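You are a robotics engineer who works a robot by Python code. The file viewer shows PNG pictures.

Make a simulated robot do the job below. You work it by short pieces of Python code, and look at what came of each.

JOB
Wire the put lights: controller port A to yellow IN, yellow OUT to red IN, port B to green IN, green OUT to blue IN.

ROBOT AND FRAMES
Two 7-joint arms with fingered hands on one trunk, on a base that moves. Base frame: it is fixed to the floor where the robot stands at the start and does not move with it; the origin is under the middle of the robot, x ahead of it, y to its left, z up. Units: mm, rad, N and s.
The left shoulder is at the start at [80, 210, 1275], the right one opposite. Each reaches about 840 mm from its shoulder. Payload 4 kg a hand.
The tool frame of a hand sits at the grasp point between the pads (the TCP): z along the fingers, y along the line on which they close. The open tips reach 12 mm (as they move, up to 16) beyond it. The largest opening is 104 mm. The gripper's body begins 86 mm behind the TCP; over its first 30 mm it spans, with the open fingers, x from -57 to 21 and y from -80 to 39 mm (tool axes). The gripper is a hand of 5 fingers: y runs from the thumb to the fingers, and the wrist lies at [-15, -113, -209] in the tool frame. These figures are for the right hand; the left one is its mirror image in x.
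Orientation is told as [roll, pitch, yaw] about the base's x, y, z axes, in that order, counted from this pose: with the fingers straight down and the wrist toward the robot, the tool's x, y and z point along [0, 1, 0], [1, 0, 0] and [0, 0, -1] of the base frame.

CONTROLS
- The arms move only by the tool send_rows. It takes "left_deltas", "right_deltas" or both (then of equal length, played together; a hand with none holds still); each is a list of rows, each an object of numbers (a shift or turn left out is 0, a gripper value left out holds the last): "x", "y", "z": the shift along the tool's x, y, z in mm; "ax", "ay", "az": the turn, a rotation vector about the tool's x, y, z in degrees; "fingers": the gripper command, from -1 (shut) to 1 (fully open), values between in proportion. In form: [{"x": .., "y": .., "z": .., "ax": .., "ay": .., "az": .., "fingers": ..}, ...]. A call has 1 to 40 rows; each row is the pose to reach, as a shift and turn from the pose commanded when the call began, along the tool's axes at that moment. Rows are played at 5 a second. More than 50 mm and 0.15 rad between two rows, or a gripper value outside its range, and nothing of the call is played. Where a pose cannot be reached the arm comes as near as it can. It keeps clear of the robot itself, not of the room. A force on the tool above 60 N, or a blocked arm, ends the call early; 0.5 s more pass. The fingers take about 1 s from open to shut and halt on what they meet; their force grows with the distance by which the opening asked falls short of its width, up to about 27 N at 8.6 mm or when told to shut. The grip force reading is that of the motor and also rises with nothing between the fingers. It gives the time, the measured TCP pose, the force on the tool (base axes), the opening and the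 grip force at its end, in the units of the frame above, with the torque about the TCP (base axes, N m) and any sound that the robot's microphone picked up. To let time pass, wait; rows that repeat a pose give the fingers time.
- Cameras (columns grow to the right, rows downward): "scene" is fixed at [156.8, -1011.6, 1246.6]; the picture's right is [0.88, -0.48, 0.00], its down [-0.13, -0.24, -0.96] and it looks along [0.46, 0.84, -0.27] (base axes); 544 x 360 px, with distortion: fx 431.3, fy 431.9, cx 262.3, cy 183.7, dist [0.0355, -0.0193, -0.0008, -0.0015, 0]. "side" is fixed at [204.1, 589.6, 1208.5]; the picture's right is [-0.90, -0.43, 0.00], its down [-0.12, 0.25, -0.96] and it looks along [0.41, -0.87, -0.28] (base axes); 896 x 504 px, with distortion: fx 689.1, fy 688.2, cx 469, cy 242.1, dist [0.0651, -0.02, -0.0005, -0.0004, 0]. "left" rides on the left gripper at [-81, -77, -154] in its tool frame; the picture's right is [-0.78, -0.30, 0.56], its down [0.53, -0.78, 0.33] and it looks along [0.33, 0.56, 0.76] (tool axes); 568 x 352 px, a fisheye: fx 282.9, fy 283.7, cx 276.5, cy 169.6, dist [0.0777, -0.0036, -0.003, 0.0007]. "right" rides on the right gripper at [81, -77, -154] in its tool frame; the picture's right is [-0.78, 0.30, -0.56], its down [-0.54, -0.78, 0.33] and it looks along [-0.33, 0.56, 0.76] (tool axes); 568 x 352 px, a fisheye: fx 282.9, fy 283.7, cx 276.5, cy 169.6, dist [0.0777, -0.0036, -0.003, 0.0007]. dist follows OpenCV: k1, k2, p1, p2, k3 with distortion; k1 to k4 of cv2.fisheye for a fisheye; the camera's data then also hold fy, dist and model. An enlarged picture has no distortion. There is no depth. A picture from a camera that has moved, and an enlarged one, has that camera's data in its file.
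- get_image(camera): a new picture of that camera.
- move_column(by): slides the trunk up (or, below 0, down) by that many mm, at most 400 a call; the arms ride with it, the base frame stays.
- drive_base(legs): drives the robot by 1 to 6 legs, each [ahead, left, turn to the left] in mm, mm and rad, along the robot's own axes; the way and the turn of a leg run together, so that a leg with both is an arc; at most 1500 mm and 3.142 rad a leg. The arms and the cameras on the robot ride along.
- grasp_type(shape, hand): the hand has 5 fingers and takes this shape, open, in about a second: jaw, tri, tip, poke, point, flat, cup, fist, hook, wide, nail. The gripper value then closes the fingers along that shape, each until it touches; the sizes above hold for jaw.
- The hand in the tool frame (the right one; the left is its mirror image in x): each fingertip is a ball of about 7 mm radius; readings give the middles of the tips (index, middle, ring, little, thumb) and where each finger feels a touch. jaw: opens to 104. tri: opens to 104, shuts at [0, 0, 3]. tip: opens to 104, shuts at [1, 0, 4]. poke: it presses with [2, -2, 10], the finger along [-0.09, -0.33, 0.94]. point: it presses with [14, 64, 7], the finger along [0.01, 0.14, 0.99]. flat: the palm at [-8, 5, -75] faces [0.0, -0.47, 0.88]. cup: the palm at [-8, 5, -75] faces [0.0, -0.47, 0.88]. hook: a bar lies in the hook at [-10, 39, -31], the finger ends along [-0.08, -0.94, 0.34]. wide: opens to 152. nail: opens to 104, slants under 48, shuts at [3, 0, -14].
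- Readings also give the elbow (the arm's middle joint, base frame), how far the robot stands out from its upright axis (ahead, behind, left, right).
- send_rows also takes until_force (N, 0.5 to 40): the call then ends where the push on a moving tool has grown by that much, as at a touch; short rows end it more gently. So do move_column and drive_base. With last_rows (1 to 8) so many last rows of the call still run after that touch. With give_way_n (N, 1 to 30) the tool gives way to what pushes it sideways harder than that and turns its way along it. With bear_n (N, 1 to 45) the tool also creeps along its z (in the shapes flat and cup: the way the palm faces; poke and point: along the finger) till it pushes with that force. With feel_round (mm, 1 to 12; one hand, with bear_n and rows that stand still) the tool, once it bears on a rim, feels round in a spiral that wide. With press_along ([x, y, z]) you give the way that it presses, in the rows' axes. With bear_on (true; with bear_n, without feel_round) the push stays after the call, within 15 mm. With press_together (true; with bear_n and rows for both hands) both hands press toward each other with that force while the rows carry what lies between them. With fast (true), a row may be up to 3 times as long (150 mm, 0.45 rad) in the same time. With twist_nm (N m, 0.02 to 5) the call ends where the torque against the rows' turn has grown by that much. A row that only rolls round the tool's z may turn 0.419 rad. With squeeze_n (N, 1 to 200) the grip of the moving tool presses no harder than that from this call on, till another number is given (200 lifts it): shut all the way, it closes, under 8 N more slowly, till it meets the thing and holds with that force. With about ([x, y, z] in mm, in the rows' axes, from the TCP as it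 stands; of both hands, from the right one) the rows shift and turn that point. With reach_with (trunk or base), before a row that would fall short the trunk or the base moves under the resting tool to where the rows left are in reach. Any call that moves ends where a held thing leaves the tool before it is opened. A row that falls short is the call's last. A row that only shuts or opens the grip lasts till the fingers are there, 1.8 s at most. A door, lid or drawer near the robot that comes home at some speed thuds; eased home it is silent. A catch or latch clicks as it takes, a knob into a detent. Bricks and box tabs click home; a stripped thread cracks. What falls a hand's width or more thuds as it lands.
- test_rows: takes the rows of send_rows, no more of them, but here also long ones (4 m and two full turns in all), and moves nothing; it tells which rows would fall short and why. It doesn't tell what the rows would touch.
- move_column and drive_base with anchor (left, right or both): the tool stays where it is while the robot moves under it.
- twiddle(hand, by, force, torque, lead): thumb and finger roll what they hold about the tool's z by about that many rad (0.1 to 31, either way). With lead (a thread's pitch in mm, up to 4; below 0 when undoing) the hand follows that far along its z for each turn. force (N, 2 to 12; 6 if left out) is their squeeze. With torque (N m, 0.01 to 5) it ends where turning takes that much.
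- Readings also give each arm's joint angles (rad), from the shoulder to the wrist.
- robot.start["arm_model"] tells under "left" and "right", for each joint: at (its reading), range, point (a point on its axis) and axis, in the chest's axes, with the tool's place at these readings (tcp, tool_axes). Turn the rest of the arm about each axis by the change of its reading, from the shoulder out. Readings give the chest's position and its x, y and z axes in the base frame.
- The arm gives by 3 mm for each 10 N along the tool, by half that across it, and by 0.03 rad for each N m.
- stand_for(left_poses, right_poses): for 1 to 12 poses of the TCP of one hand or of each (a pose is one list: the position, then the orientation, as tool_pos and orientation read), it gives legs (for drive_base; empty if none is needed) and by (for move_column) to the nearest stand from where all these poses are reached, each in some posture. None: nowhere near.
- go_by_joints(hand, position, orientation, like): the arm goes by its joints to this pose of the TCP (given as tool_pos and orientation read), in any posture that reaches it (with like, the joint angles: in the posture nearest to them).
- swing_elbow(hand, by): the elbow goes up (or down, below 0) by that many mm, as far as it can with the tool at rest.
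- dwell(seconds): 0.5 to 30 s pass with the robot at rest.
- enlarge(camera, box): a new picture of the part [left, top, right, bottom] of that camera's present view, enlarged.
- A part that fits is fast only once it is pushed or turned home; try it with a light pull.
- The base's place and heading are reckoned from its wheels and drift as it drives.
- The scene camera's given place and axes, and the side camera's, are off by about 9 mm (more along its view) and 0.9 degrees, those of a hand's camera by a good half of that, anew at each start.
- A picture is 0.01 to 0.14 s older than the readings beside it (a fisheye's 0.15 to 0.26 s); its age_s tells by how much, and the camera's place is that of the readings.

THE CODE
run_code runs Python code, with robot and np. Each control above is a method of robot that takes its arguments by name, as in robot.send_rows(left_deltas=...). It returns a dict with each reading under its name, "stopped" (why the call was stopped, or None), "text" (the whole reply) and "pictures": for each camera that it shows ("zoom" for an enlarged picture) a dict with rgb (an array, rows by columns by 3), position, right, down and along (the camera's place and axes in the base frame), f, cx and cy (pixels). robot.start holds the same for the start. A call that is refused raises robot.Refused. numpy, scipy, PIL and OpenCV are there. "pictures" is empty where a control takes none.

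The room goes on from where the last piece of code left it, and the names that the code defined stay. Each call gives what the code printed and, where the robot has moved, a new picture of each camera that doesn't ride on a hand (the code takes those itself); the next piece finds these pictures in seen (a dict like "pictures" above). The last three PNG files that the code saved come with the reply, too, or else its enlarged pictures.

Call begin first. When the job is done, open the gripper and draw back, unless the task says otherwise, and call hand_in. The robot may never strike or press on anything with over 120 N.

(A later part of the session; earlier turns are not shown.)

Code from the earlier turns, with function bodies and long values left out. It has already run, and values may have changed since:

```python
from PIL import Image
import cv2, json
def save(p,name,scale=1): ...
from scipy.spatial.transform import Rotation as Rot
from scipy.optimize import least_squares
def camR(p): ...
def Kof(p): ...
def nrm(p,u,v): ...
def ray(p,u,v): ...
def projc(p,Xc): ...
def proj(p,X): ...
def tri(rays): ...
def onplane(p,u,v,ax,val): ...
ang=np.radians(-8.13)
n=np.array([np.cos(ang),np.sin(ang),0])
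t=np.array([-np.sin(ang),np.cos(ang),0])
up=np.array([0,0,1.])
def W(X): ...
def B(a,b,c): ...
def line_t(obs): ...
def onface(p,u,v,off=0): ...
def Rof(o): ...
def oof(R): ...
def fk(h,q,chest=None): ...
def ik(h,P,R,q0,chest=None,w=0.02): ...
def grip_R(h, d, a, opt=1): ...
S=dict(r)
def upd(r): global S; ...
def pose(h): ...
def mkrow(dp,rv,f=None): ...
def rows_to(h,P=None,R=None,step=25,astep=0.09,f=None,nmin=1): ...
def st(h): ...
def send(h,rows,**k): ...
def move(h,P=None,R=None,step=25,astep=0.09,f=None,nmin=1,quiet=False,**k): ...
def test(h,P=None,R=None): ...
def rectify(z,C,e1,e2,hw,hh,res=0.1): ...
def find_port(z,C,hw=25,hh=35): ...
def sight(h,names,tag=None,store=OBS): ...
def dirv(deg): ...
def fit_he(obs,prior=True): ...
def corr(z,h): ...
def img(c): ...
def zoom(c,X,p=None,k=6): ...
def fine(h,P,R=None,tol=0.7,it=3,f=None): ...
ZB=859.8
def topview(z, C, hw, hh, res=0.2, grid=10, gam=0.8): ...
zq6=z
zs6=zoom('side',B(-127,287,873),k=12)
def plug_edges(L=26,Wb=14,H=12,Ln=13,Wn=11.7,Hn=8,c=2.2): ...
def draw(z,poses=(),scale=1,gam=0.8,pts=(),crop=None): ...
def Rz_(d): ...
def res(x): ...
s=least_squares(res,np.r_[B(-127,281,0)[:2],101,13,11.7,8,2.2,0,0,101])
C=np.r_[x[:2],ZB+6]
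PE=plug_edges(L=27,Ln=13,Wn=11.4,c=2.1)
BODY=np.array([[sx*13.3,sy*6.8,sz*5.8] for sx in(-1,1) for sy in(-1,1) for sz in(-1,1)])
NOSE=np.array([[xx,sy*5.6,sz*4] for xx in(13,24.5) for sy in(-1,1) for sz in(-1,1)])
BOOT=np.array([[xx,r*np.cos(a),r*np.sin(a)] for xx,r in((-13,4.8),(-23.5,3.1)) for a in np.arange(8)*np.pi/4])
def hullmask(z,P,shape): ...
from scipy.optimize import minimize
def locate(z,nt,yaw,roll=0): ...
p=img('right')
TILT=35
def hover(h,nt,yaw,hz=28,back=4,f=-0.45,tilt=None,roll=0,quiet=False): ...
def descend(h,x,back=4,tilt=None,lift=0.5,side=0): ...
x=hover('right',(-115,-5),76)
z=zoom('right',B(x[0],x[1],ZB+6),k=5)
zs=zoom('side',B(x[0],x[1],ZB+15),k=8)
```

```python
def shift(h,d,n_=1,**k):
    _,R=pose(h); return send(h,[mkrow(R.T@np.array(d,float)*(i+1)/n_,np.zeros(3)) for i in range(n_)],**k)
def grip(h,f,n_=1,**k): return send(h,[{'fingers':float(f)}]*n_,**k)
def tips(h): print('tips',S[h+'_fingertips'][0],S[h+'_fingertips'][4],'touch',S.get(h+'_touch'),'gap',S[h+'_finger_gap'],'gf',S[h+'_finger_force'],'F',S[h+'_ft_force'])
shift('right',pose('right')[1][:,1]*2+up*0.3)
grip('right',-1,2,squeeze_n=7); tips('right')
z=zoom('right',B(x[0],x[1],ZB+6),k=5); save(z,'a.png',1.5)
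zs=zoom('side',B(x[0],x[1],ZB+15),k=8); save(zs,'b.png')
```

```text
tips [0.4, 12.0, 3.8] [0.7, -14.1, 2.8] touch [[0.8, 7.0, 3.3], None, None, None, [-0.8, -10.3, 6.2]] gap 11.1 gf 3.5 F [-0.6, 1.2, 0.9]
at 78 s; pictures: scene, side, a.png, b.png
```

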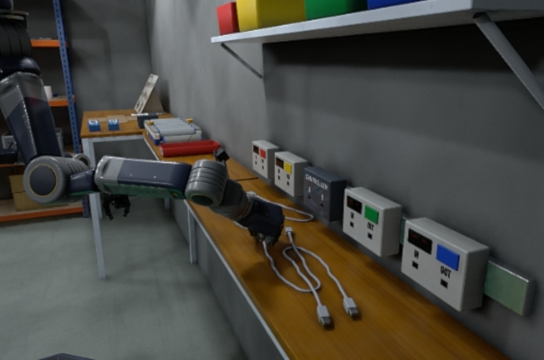

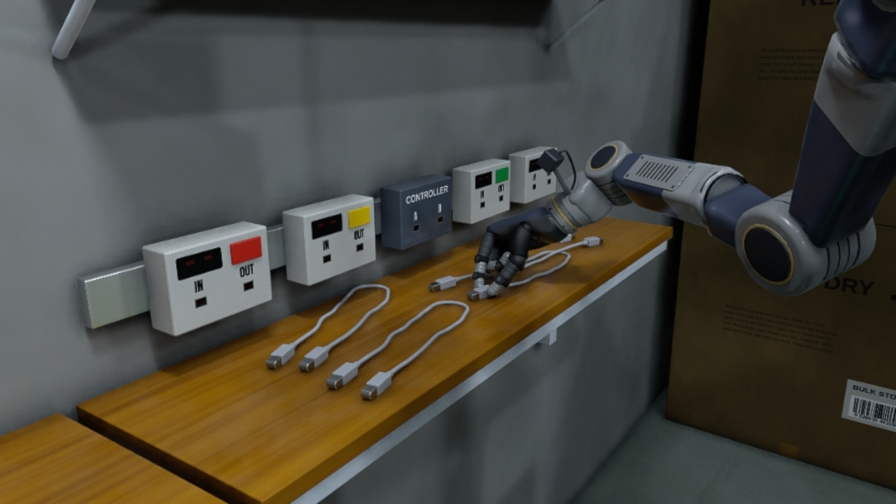

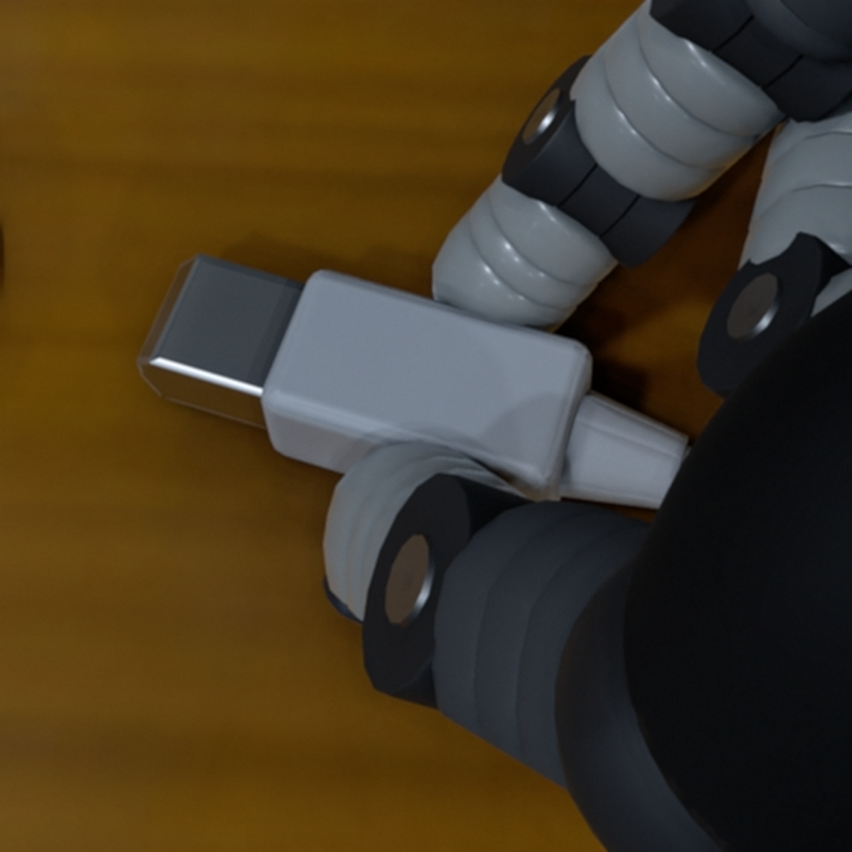

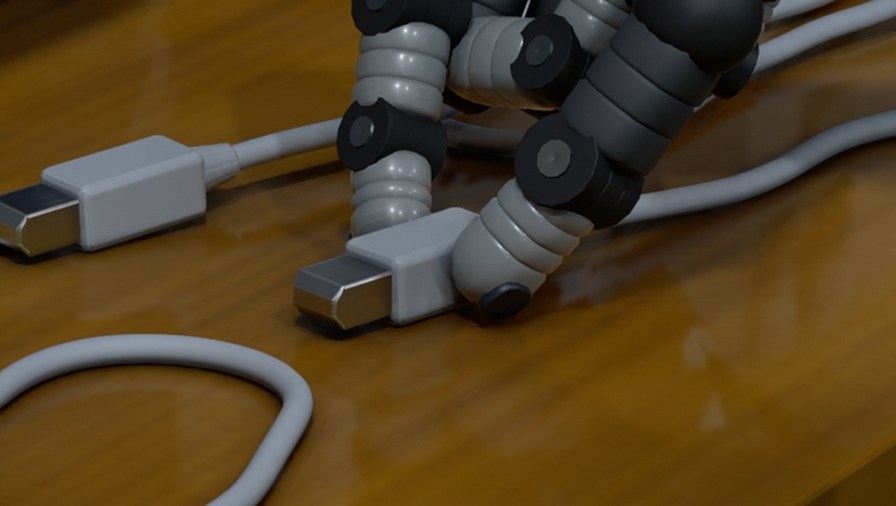

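```python
grip('right',-1,3,squeeze_n=15); tips('right')
grip('right',-1,3,squeeze_n=25); tips('right')
shift('right',up*20,4); tips('right')
Pt,Rt=pose('right')
z=zoom('right',Pt+dirv(75)*5,k=5); save(z,'a.png',1.5)
zs=zoom('side',Pt+dirv(75)*5,k=8); save(zs,'b.png')
```

```text
tips [1.0, 11.1, 3.7] [0.7, -14.1, 2.8] touch [[1.5, 6.0, 3.9], None, None, None, [0.0, -9.0, 4.1]] gap 10.6 gf 7.2 F [0.3, 0.6, 1.0]
tips [1.0, 11.1, 3.7] [0.7, -14.1, 2.8] touch [[1.1, 6.9, 4.8], None, None, None, [0.8, -9.4, 4.2]] gap 10.7 gf 11.5 F [0.8, -0.4, 0.6]
tips [1.0, 11.1, 3.7] [0.7, -14.1, 2.8] touch [[1.2, 6.3, 3.7], None, None, None, [1.2, -7.0, 3.0]] gap 10.3 gf 11.9 F [0.2, 0.3, -0.7]
at 81 s; pictures: scene, side, a.png, b.png
```

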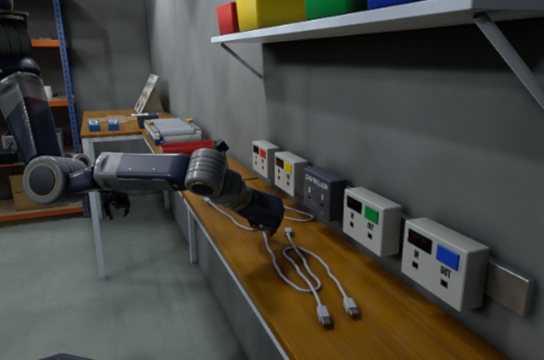

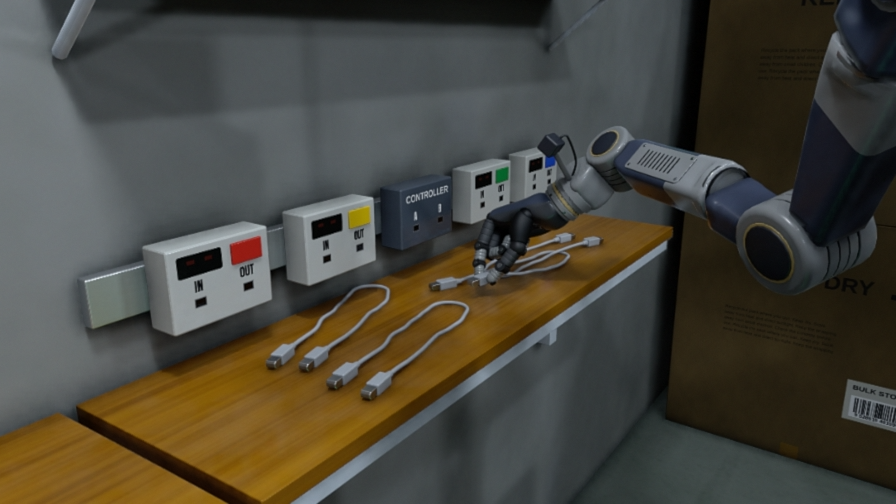

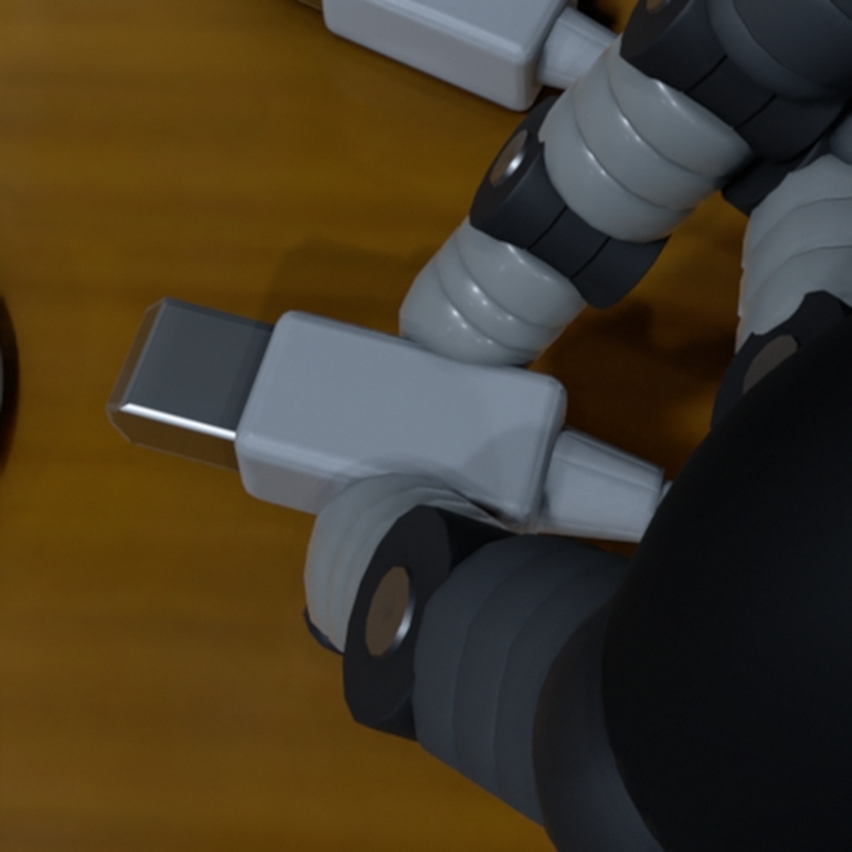

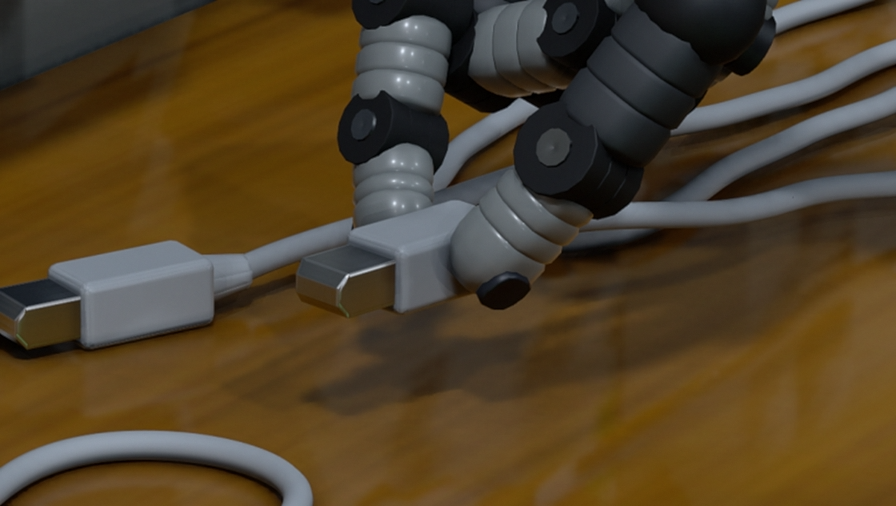

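```python
def place(h,nt,yaw,tilt=None,hz=18,back=4,f=-0.45):
    tilt=tilt or TILT
    d=dirv(yaw); R=grip_R(h,d,tilt); P=B(nt[0],nt[1],ZB+12)-d*back
    move(h,P+up*hz,R,step=12,astep=0.07,quiet=True); tips(h)
    move(h,P+up*6,R,step=6,quiet=True)
    move(h,P-up*3,None,step=1.5,until_force=2,quiet=True); print('down',W(pose(h)[0]))
    shift(h,up*0.3)
    grip(h,-0.68,2); grip(h,f,2); shift(h,up*35,4)
place('right',(-172,-28),92)
sdz=zoom('side',B(-100,-130,870),k=3.3); save(sdz,'a.png')
p=img('right'); Image.fromarray(topview(p,(-110,-30,863),220,150,res=0.4,grid=20)).save('b.png')
```

```text
tips [1.0, 11.1, 3.7] [0.7, -14.1, 2.8] touch [[0.7, 7.5, 3.7], None, None, None, [2.0, -7.8, 3.3]] gap 10.8 gf 11.2 F [0.7, 0.6, -0.5]
  move right err 2.1 0.000 stop stopped in row 6 (right hand): the force on the tool changed by as much as was asked; the commanded pose now lies on the row's line, as far along as the tool got
down [-172.19  -32.07  870.9 ]
at 90 s; pictures: scene, side, a.png, b.png
```

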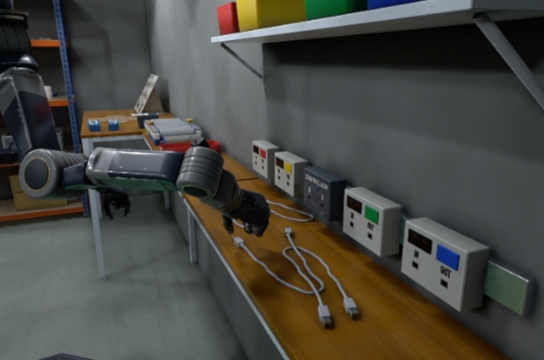

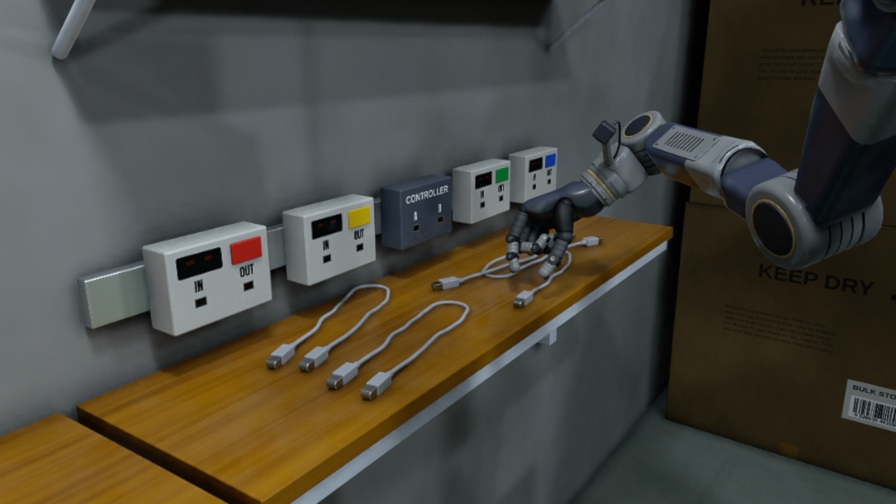

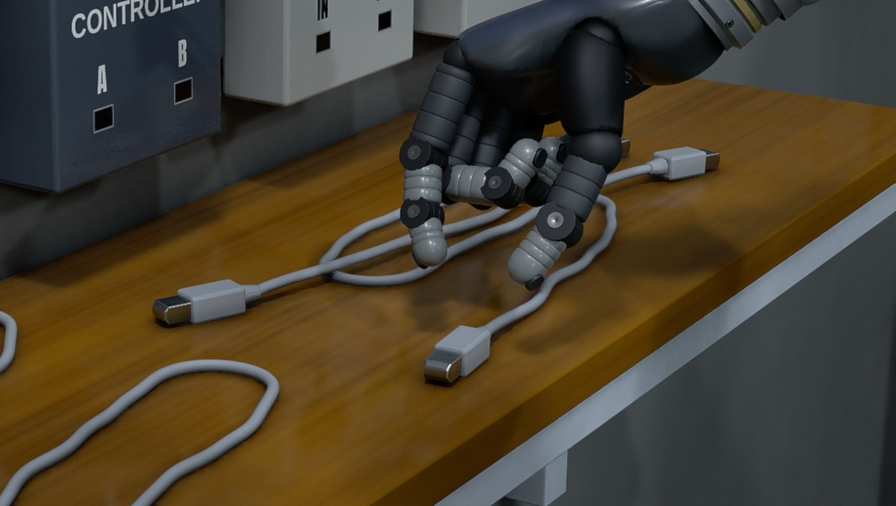

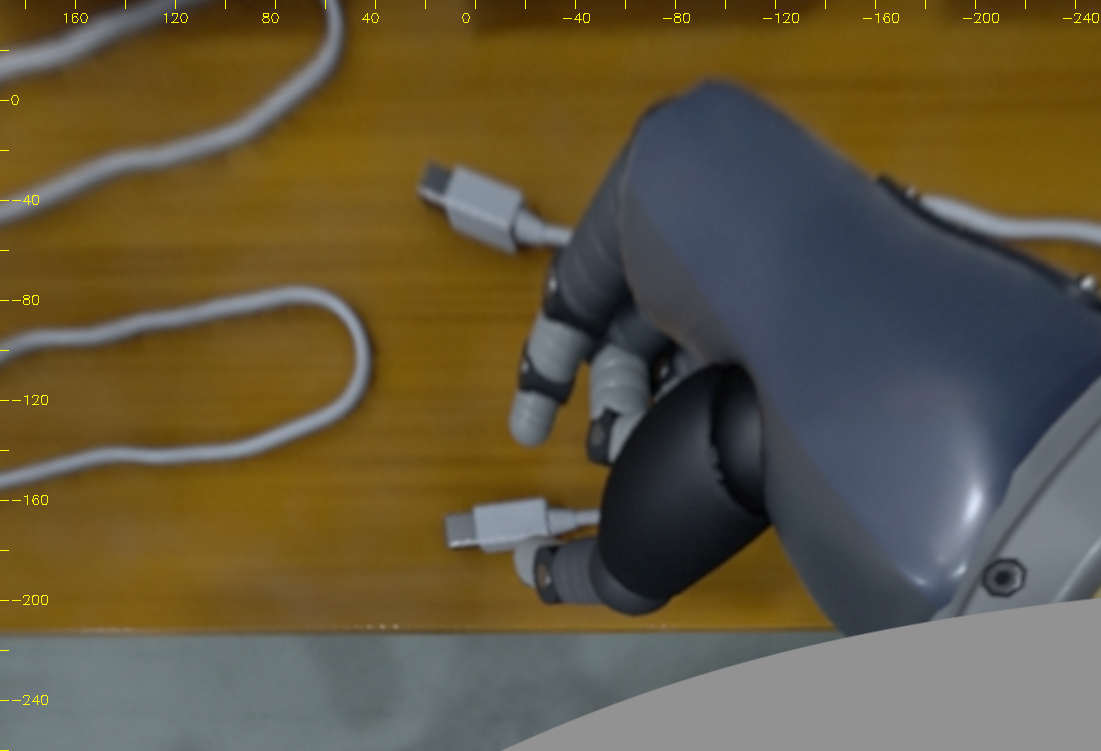

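```python
def descend(h,x,back=4,tilt=None,side=0.8):
    tilt=tilt or TILT
    d=dirv(x[2]); R=grip_R(h,d,tilt); P=B(x[0],x[1],ZB+12)-d*back+R[:,1]*side
    move(h,P+up*18,R,step=10,quiet=True); fine(h,P+up*14,R,tol=0.8,it=2); move(h,P+up*4,R,step=2.5,quiet=True,until_force=2.5)
    if S['stopped'] is None: move(h,np.r_[P[:2],ZB+7],None,step=1.2,until_force=2,quiet=True)
    print('down',W(pose(h)[0]),'target',W(P),'touch',S.get(h+'_touch'),'F',S[h+'_ft_force'])
    e=P-pose(h)[0]; e[2]=0.2
    ok=pose(h)[0][2]<ZB+14.5
    if ok: shift(h,e)
    return ok
def pinch(h,sq=25):
    grip(h,-1,2,squeeze_n=7); tips(h); grip(h,-1,2,squeeze_n=sq); tips(h)
x=hover('right',(-50,-4),72)
ok=descend('right',x)
if ok: pinch('right')
Pt,Rt=pose('right')
z=zoom('right',Pt,k=4); save(z,'b.png',1.5)
```

```text
plug [-52.62  -7.52  67.54] score 1.38
  move right err 6.5 0.000 stop stopped in row 6 (right hand): the force on the tool changed by as much as was asked; the commanded pose now lies on the row's line, as far along as the tool got
down [-53.3  -12.97 873.1 ] target [-53.41 -11.53 871.8 ] touch [None, None, None, None, [-5.2, -24.2, 12.5]] F [0.5, -0.7, 0.5]
tips [0.8, 12.5, 3.6] [1.0, -14.2, 2.7] touch [[-0.4, 7.0, 3.9], None, None, None, [0.1, -9.2, 3.9]] gap 12.4 gf 2.8 F [0.0, -0.3, 0.0]
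tips [0.8, 11.3, 4.1] [-0.9, -13.3, 2.7] touch [[-0.2, 6.8, 4.1], None, None, None, [1.6, -7.7, 3.1]] gap 11.3 gf 11.2 F [-0.6, -0.5, 1.2]
at 100 s; pictures: scene, side, a.png, b.png
```

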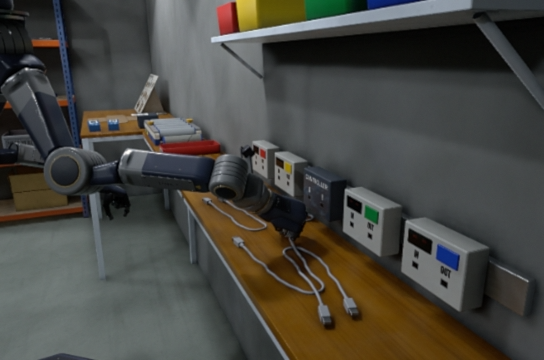

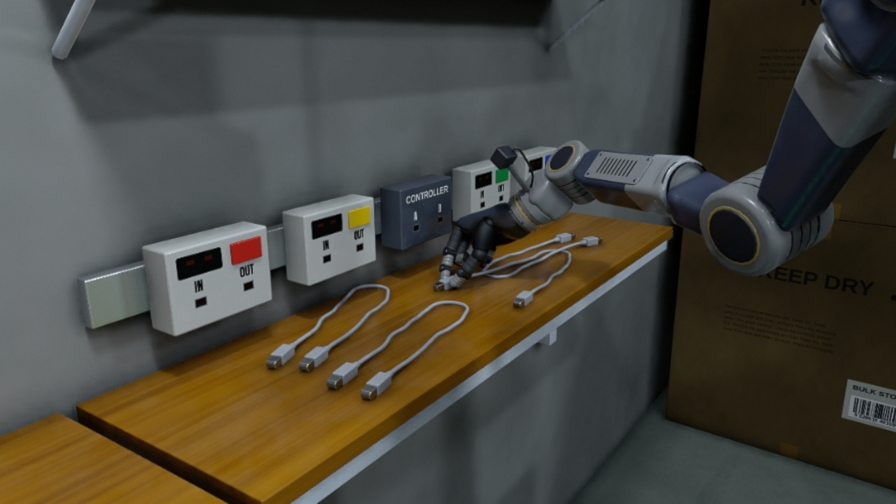

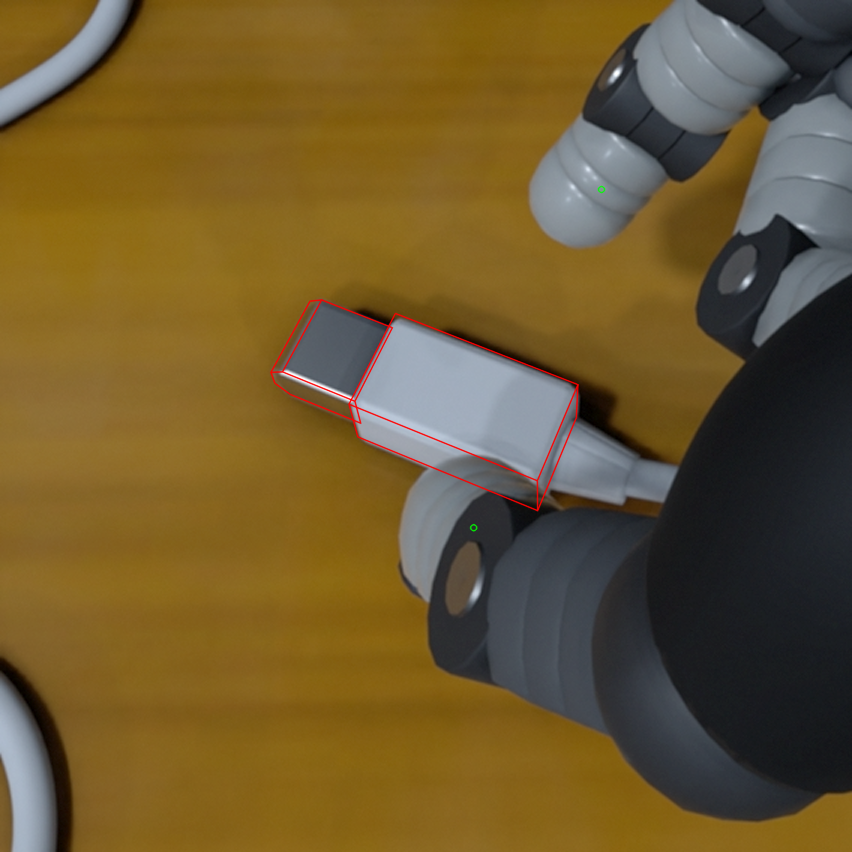

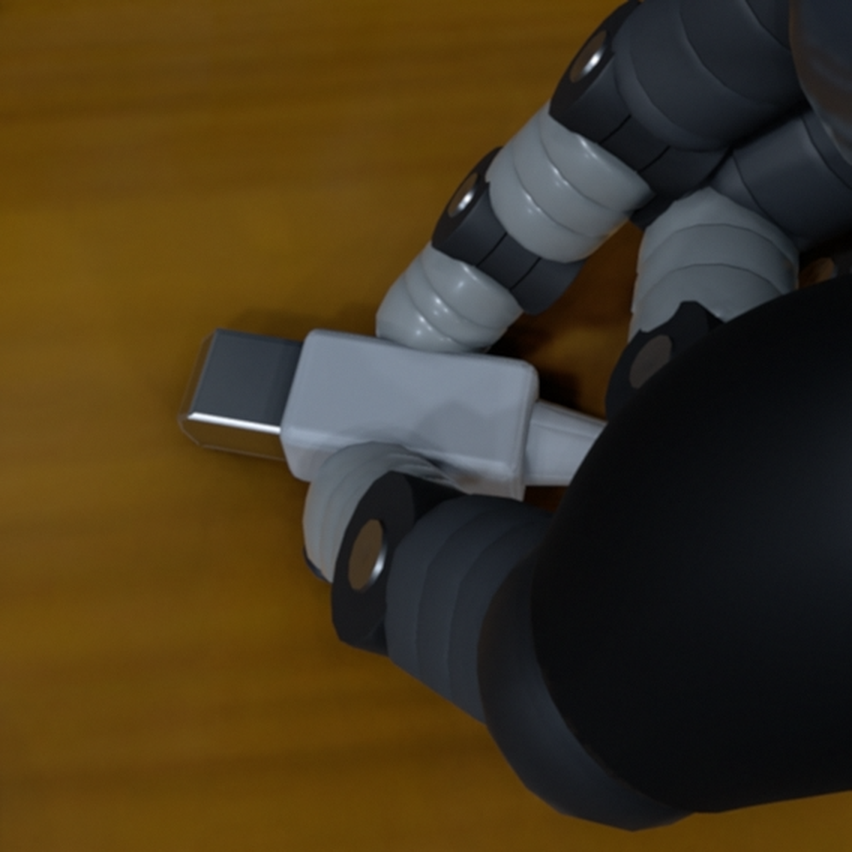

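```python
shift('right',up*18-n*6,3)
place('right',(-112,-32),82)
move('right',B(-130,-60,950),grip_R('right',t,35))
sdz=zoom('side',B(-100,-130,870),k=3.3); save(sdz,'a.png')
p=img('right'); Image.fromarray(topview(p,(-90,60,863),260,140,res=0.5,grid=20)).save('b.png')
```

```text
tips [0.8, 11.5, 3.9] [0.7, -13.0, 2.2] touch [[0.3, 7.5, 4.6], None, None, None, [1.6, -7.7, 3.1]] gap 10.5 gf 10.8 F [0.9, 1.2, 0.2]
  move right err 3.4 0.000 stop stopped in row 6 (right hand): the force on the tool changed by as much as was asked; the commanded pose now lies on the row's line, as far along as the tool got
down [-111.71  -36.16  872.1 ]
  move right err 3.6 0.002 stop None
at 111 s; pictures: scene, side, a.png, b.png
```

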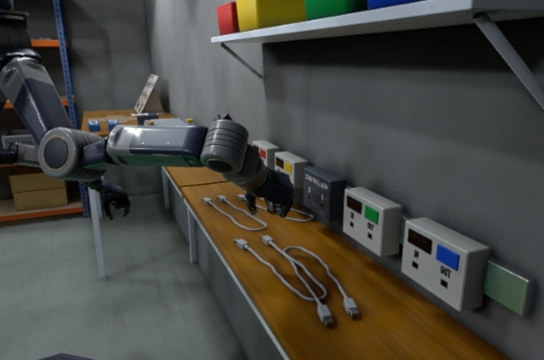

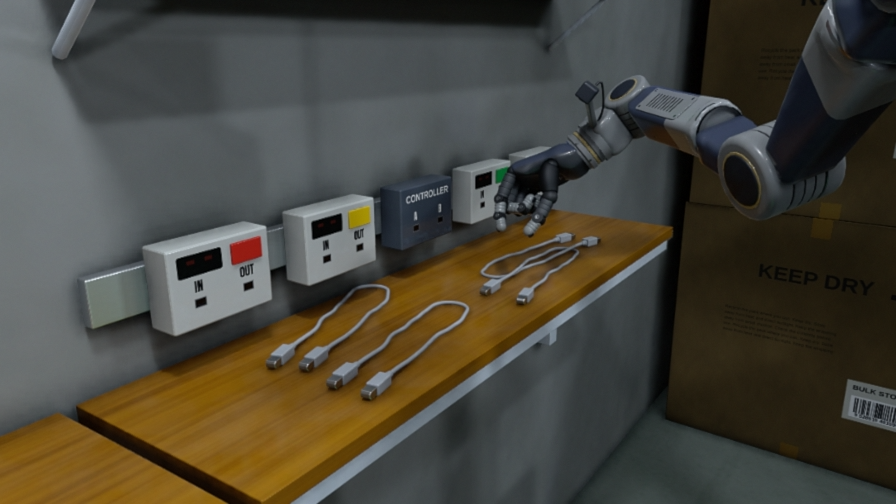

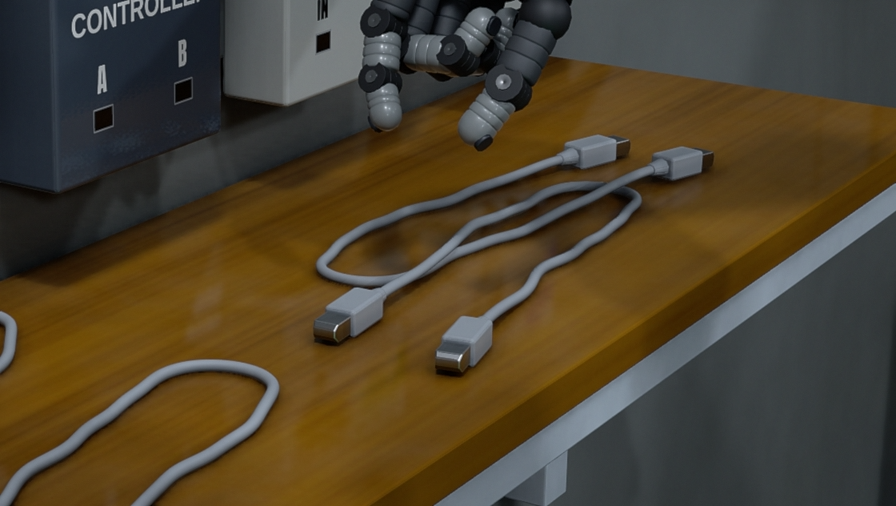

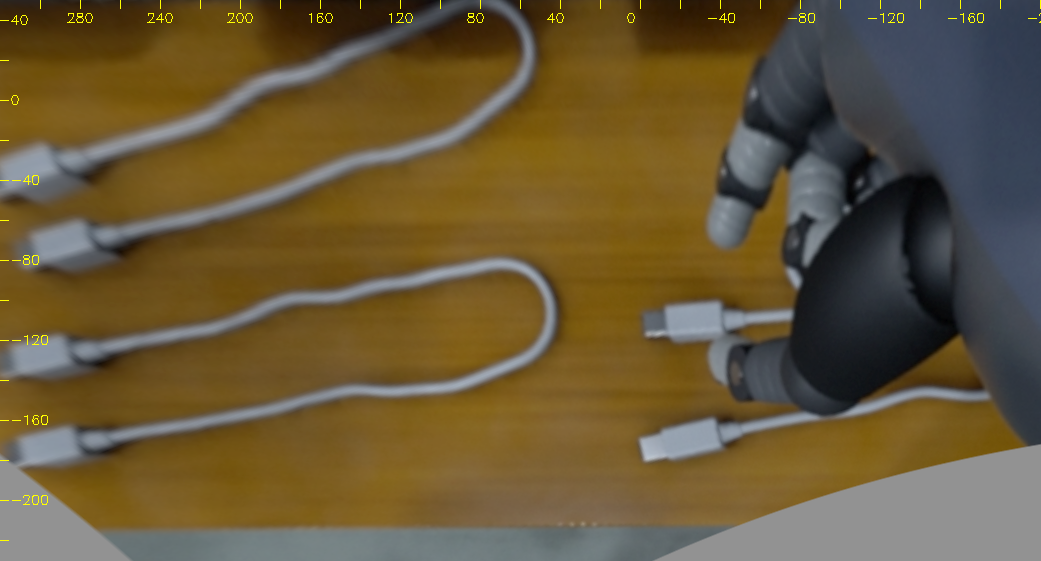

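```python
x=hover('right',(-127.5,282),100)
ok=descend('right',x)
if ok: pinch('right')
Pt,Rt=pose('right')
z=zoom('right',Pt,k=4); save(z,'b.png',1.5)
```

```text
move right err 3.6 0.001 stop None
plug [-127.25  283.53  102.06] score 1.42
  move right err 6.2 0.000 stop stopped in row 5 (right hand): the force on the tool changed by as much as was asked; the commanded pose now lies on the row's line, as far along as the tool got
down [-125.03  279.83  873.  ] target [-125.63  279.79  871.8 ] touch None F [0.0, 0.2, 0.0]
tips [0.4, 9.6, 5.2] [0.4, -14.8, 3.3] touch [[1.3, 6.4, 4.6], None, None, None, [0.0, -8.5, 3.4]] gap 7.7 gf 7.4 F [-0.5, -0.3, 0.0]
tips [1.6, 9.0, 4.7] [0.1, -13.6, 2.6] touch [[0.8, 5.7, 4.1], None, None, None, [-0.5, -9.4, 2.7]] gap 6.0 gf 24.8 F [-0.4, -1.3, -0.6]
at 124 s; pictures: scene, side, a.png, b.png
```

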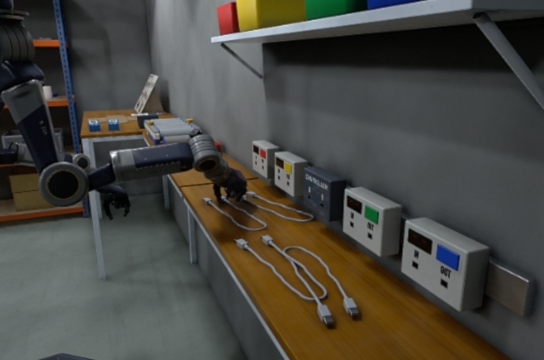

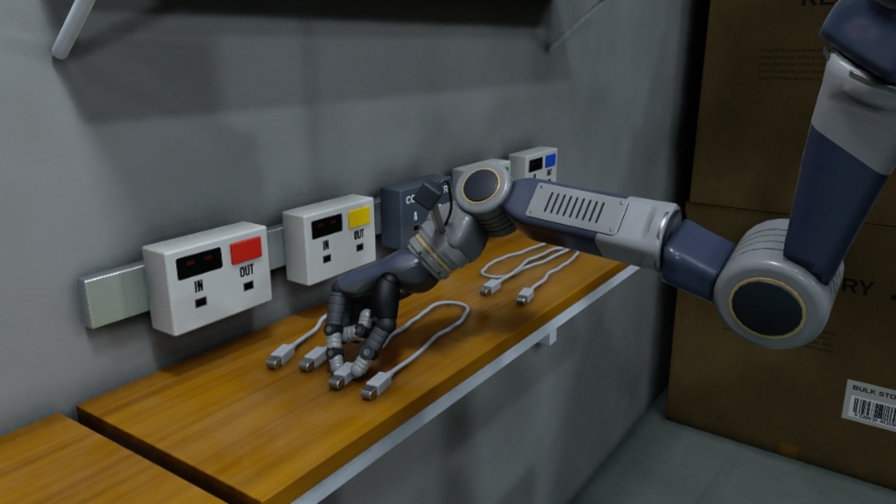

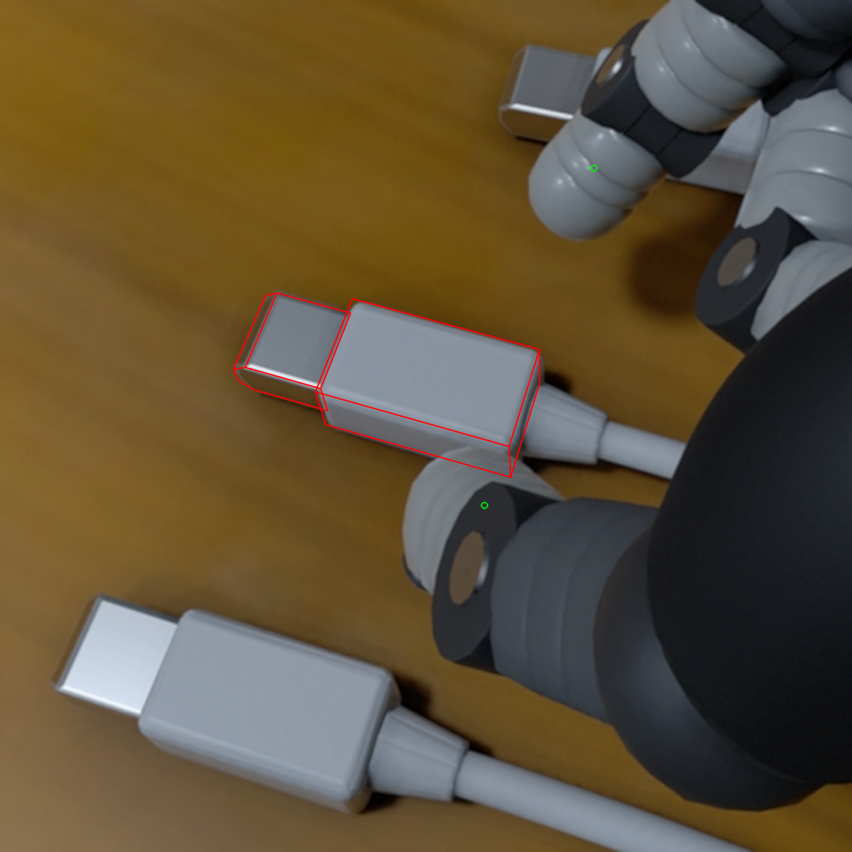

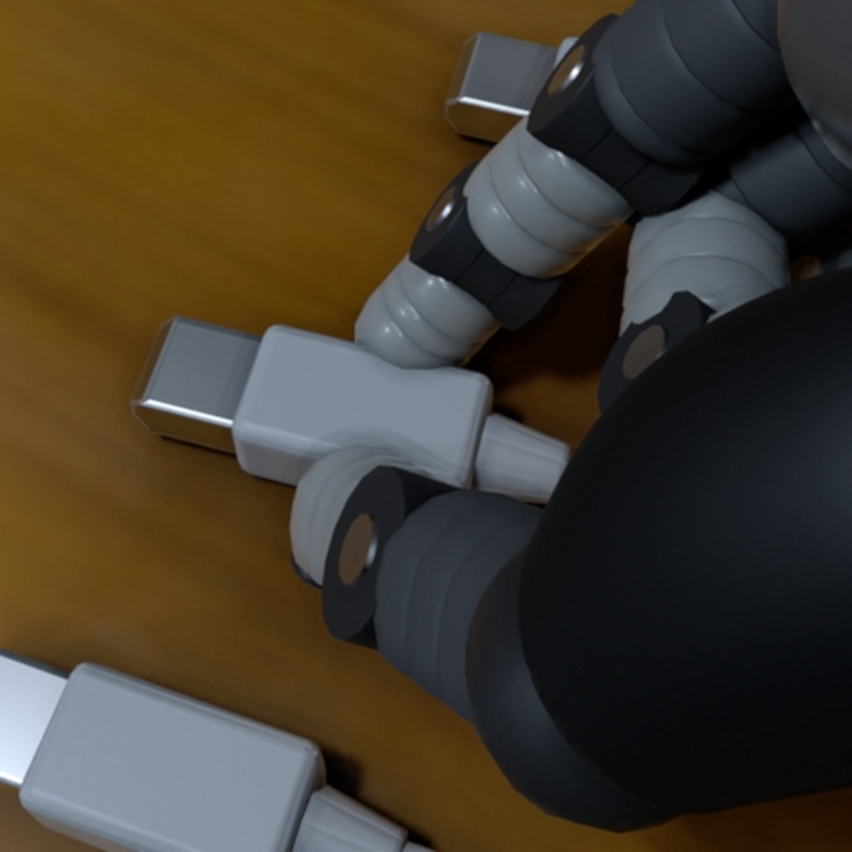

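```python
Pt,Rt=pose('right')
zs=zoom('side',Pt+dirv(100)*5,k=10); save(zs,'a.png')
shift('right',up*10,3); tips('right')
Pt,Rt=pose('right')
zs=zoom('side',Pt+dirv(100)*5,k=10); save(zs,'b.png')
z=zoom('right',Pt+dirv(100)*5,k=5); save(z,'c.png',1.5)
```

```text
tips [1.6, 9.0, 4.7] [0.1, -13.6, 2.6] touch [[0.7, 6.3, 4.5], None, None, None, [0.1, -8.9, 2.7]] gap 6.0 gf 25.6 F [-0.8, -0.1, -0.7]
at 125 s; pictures: scene, side, a.png, b.png, c.png
```

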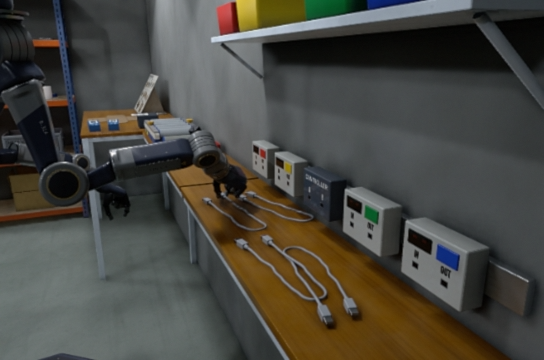

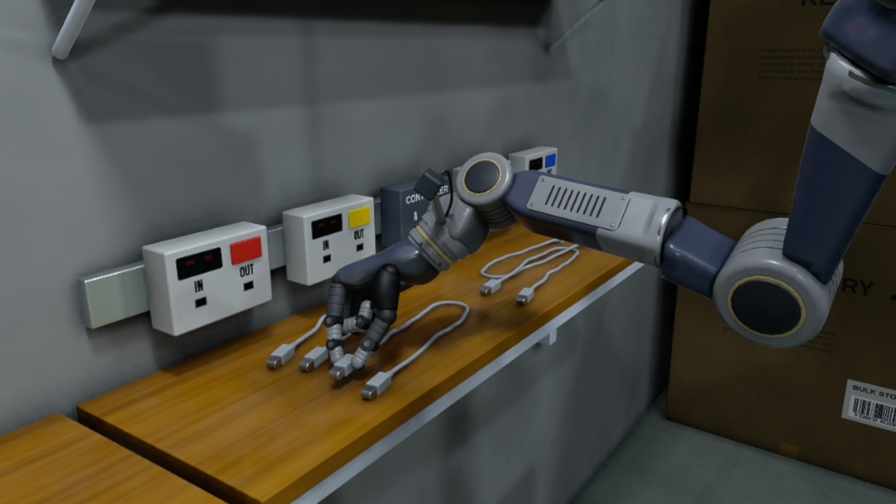

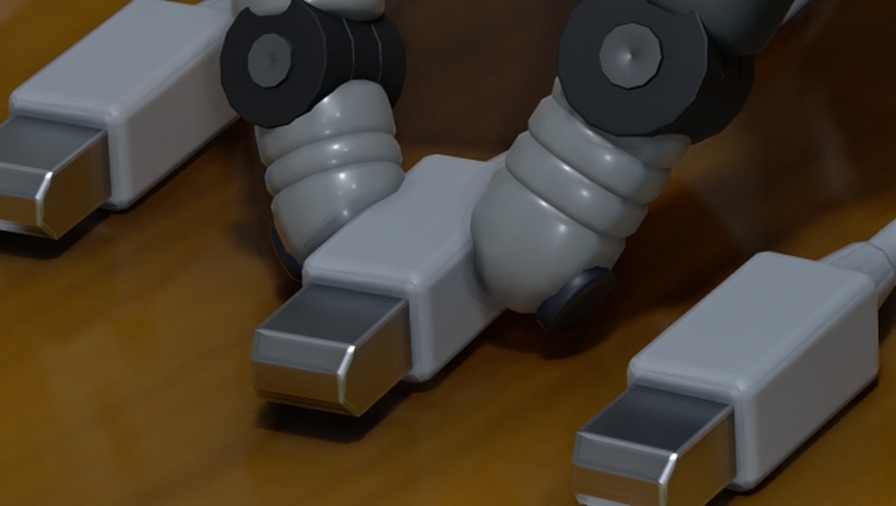

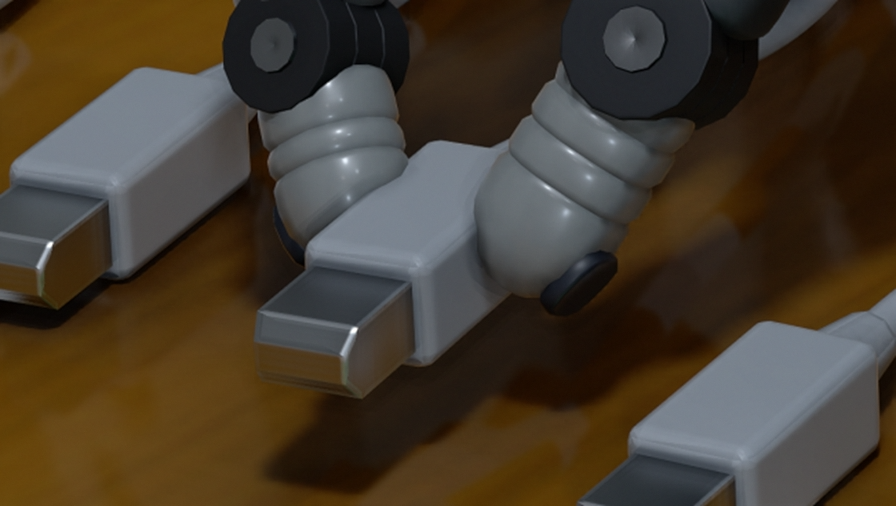

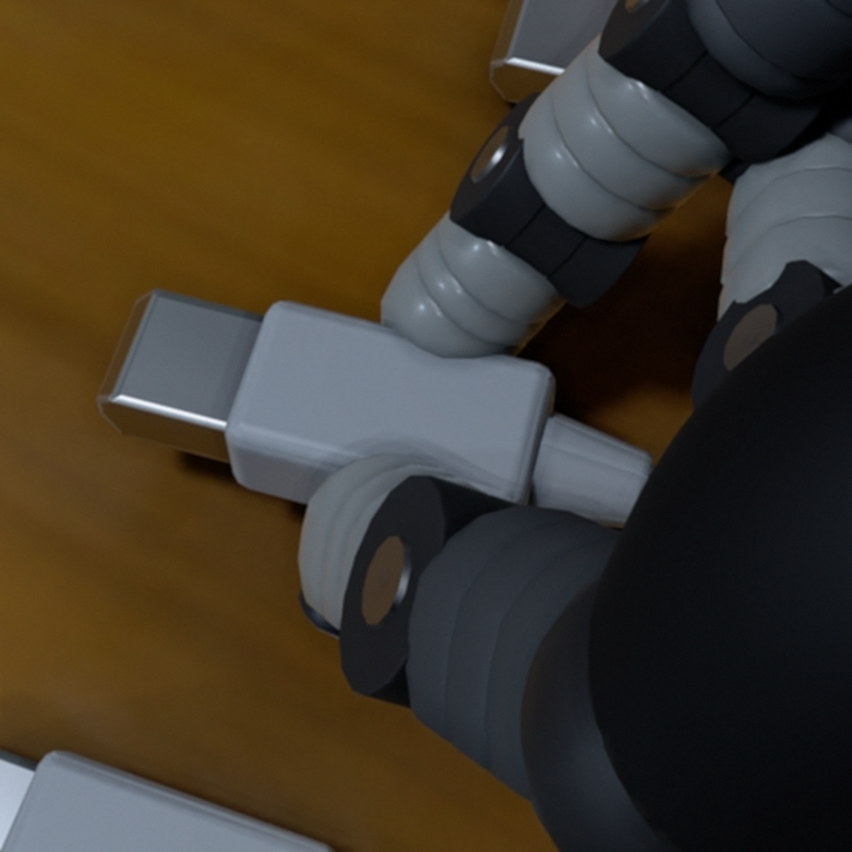

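```python
move('right',B(-118,250,970),grip_R('right',dirv(92),35),step=12); tips('right')
save(zoom('side',B(-100,150,900),k=2),'a.png')
move('right',B(-85,170,1020),grip_R('right',dirv(55),35),step=12,astep=0.06); tips('right')
save(zoom('side',B(-100,150,900),k=2),'b.png')
```

```text
move right err 1.5 0.006 stop None
tips [1.6, 9.0, 4.7] [0.1, -13.6, 2.6] touch [[0.5, 5.7, 4.1], None, None, None, [-0.4, -8.9, 2.9]] gap 5.9 gf 25.3 F [-0.2, 0.0, 0.1]
  move right err 3.8 0.009 stop None
tips [1.6, 9.0, 4.7] [0.9, -13.8, 3.2] touch [[1.1, 5.9, 4.4], None, None, None, [1.0, -8.9, 3.5]] gap 5.9 gf 24.8 F [0.1, -0.7, -0.4]
at 131 s; pictures: scene, side, a.png, b.png
```

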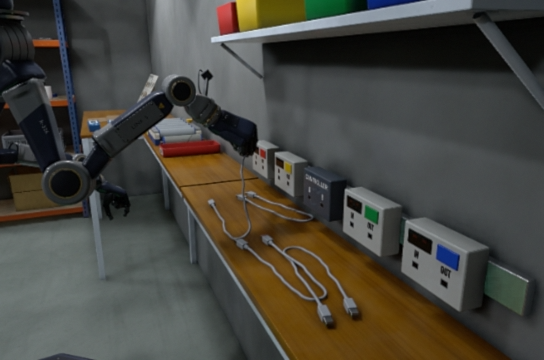

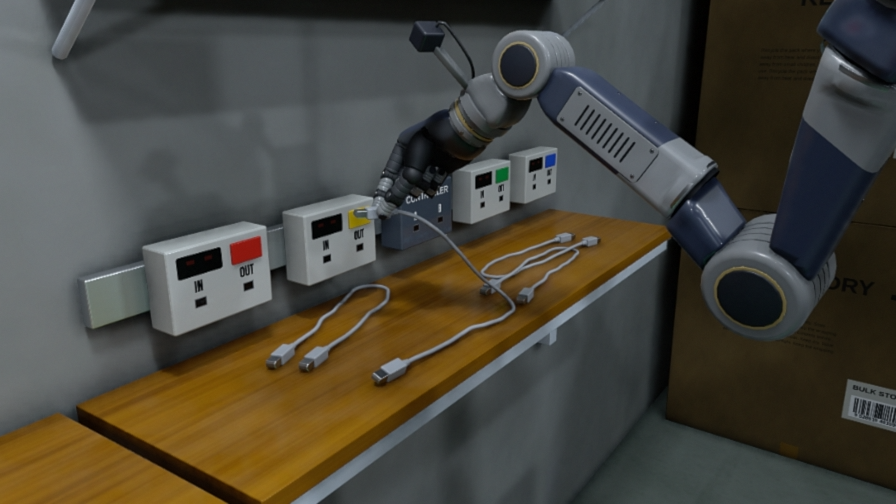

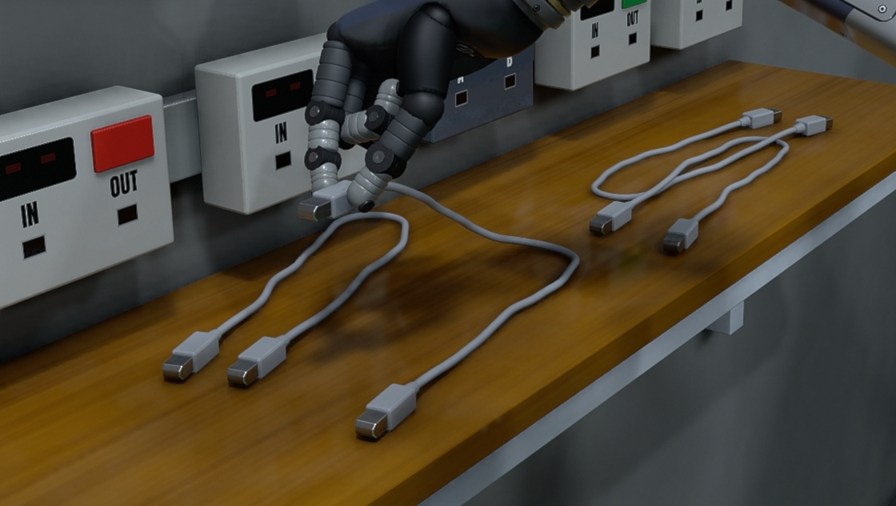

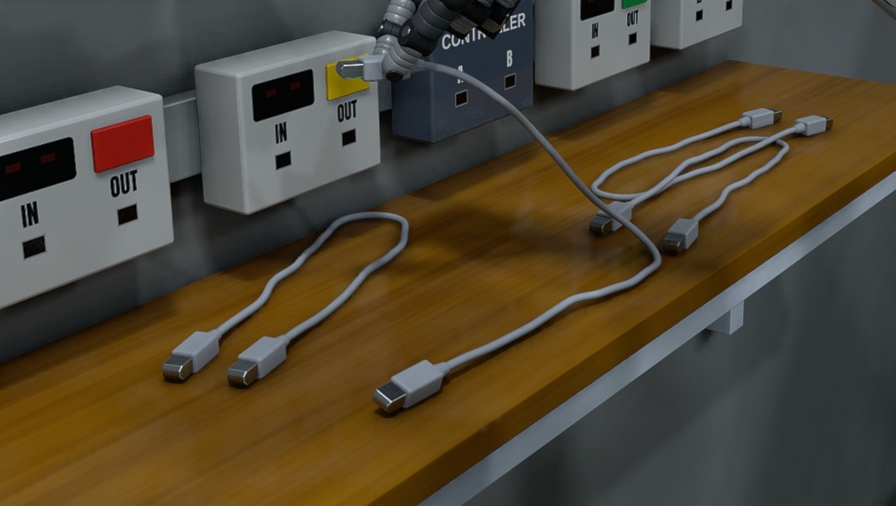

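```python
move('right',B(-62,60,995),grip_R('right',dirv(22),35),step=12,astep=0.06); tips('right')
save(zoom('side',B(-100,120,900),k=2),'a.png')
move('right',B(-55,0,952),grip_R('right',dirv(0),35),step=10,astep=0.05); tips('right'); st('right')
Pt,Rt=pose('right')
zs=zoom('side',Pt+n*25,k=12); save(zs,'b.png')
zh=zoom('right',Pt+n*25,k=4); save(zh,'c.png',1.5)
```

```text
move right err 2.5 0.010 stop None
tips [1.6, 9.0, 4.7] [0.9, -13.8, 3.2] touch [[0.8, 6.2, 4.2], None, None, None, [1.4, -9.5, 3.2]] gap 5.9 gf 25.3 F [-0.3, 0.3, -0.3]
  move right err 2.5 0.009 stop None
tips [1.6, 9.0, 4.7] [0.9, -13.8, 3.2] touch [[1.1, 6.6, 3.8], None, None, None, [0.9, -8.5, 2.7]] gap 5.9 gf 25.5 F [0.1, 0.6, -0.5]
right W [-55.38   0.88 954.3 ] P [ 634.7 -242.7  954.3] F [0.1, 0.6, -0.5] gap 5.9 gf 25.5 q [ 0.59  0.57 -0.4   1.34 -0.43 -1.29  1.74] stop None
at 136 s; pictures: scene, side, a.png, b.png, c.png
```

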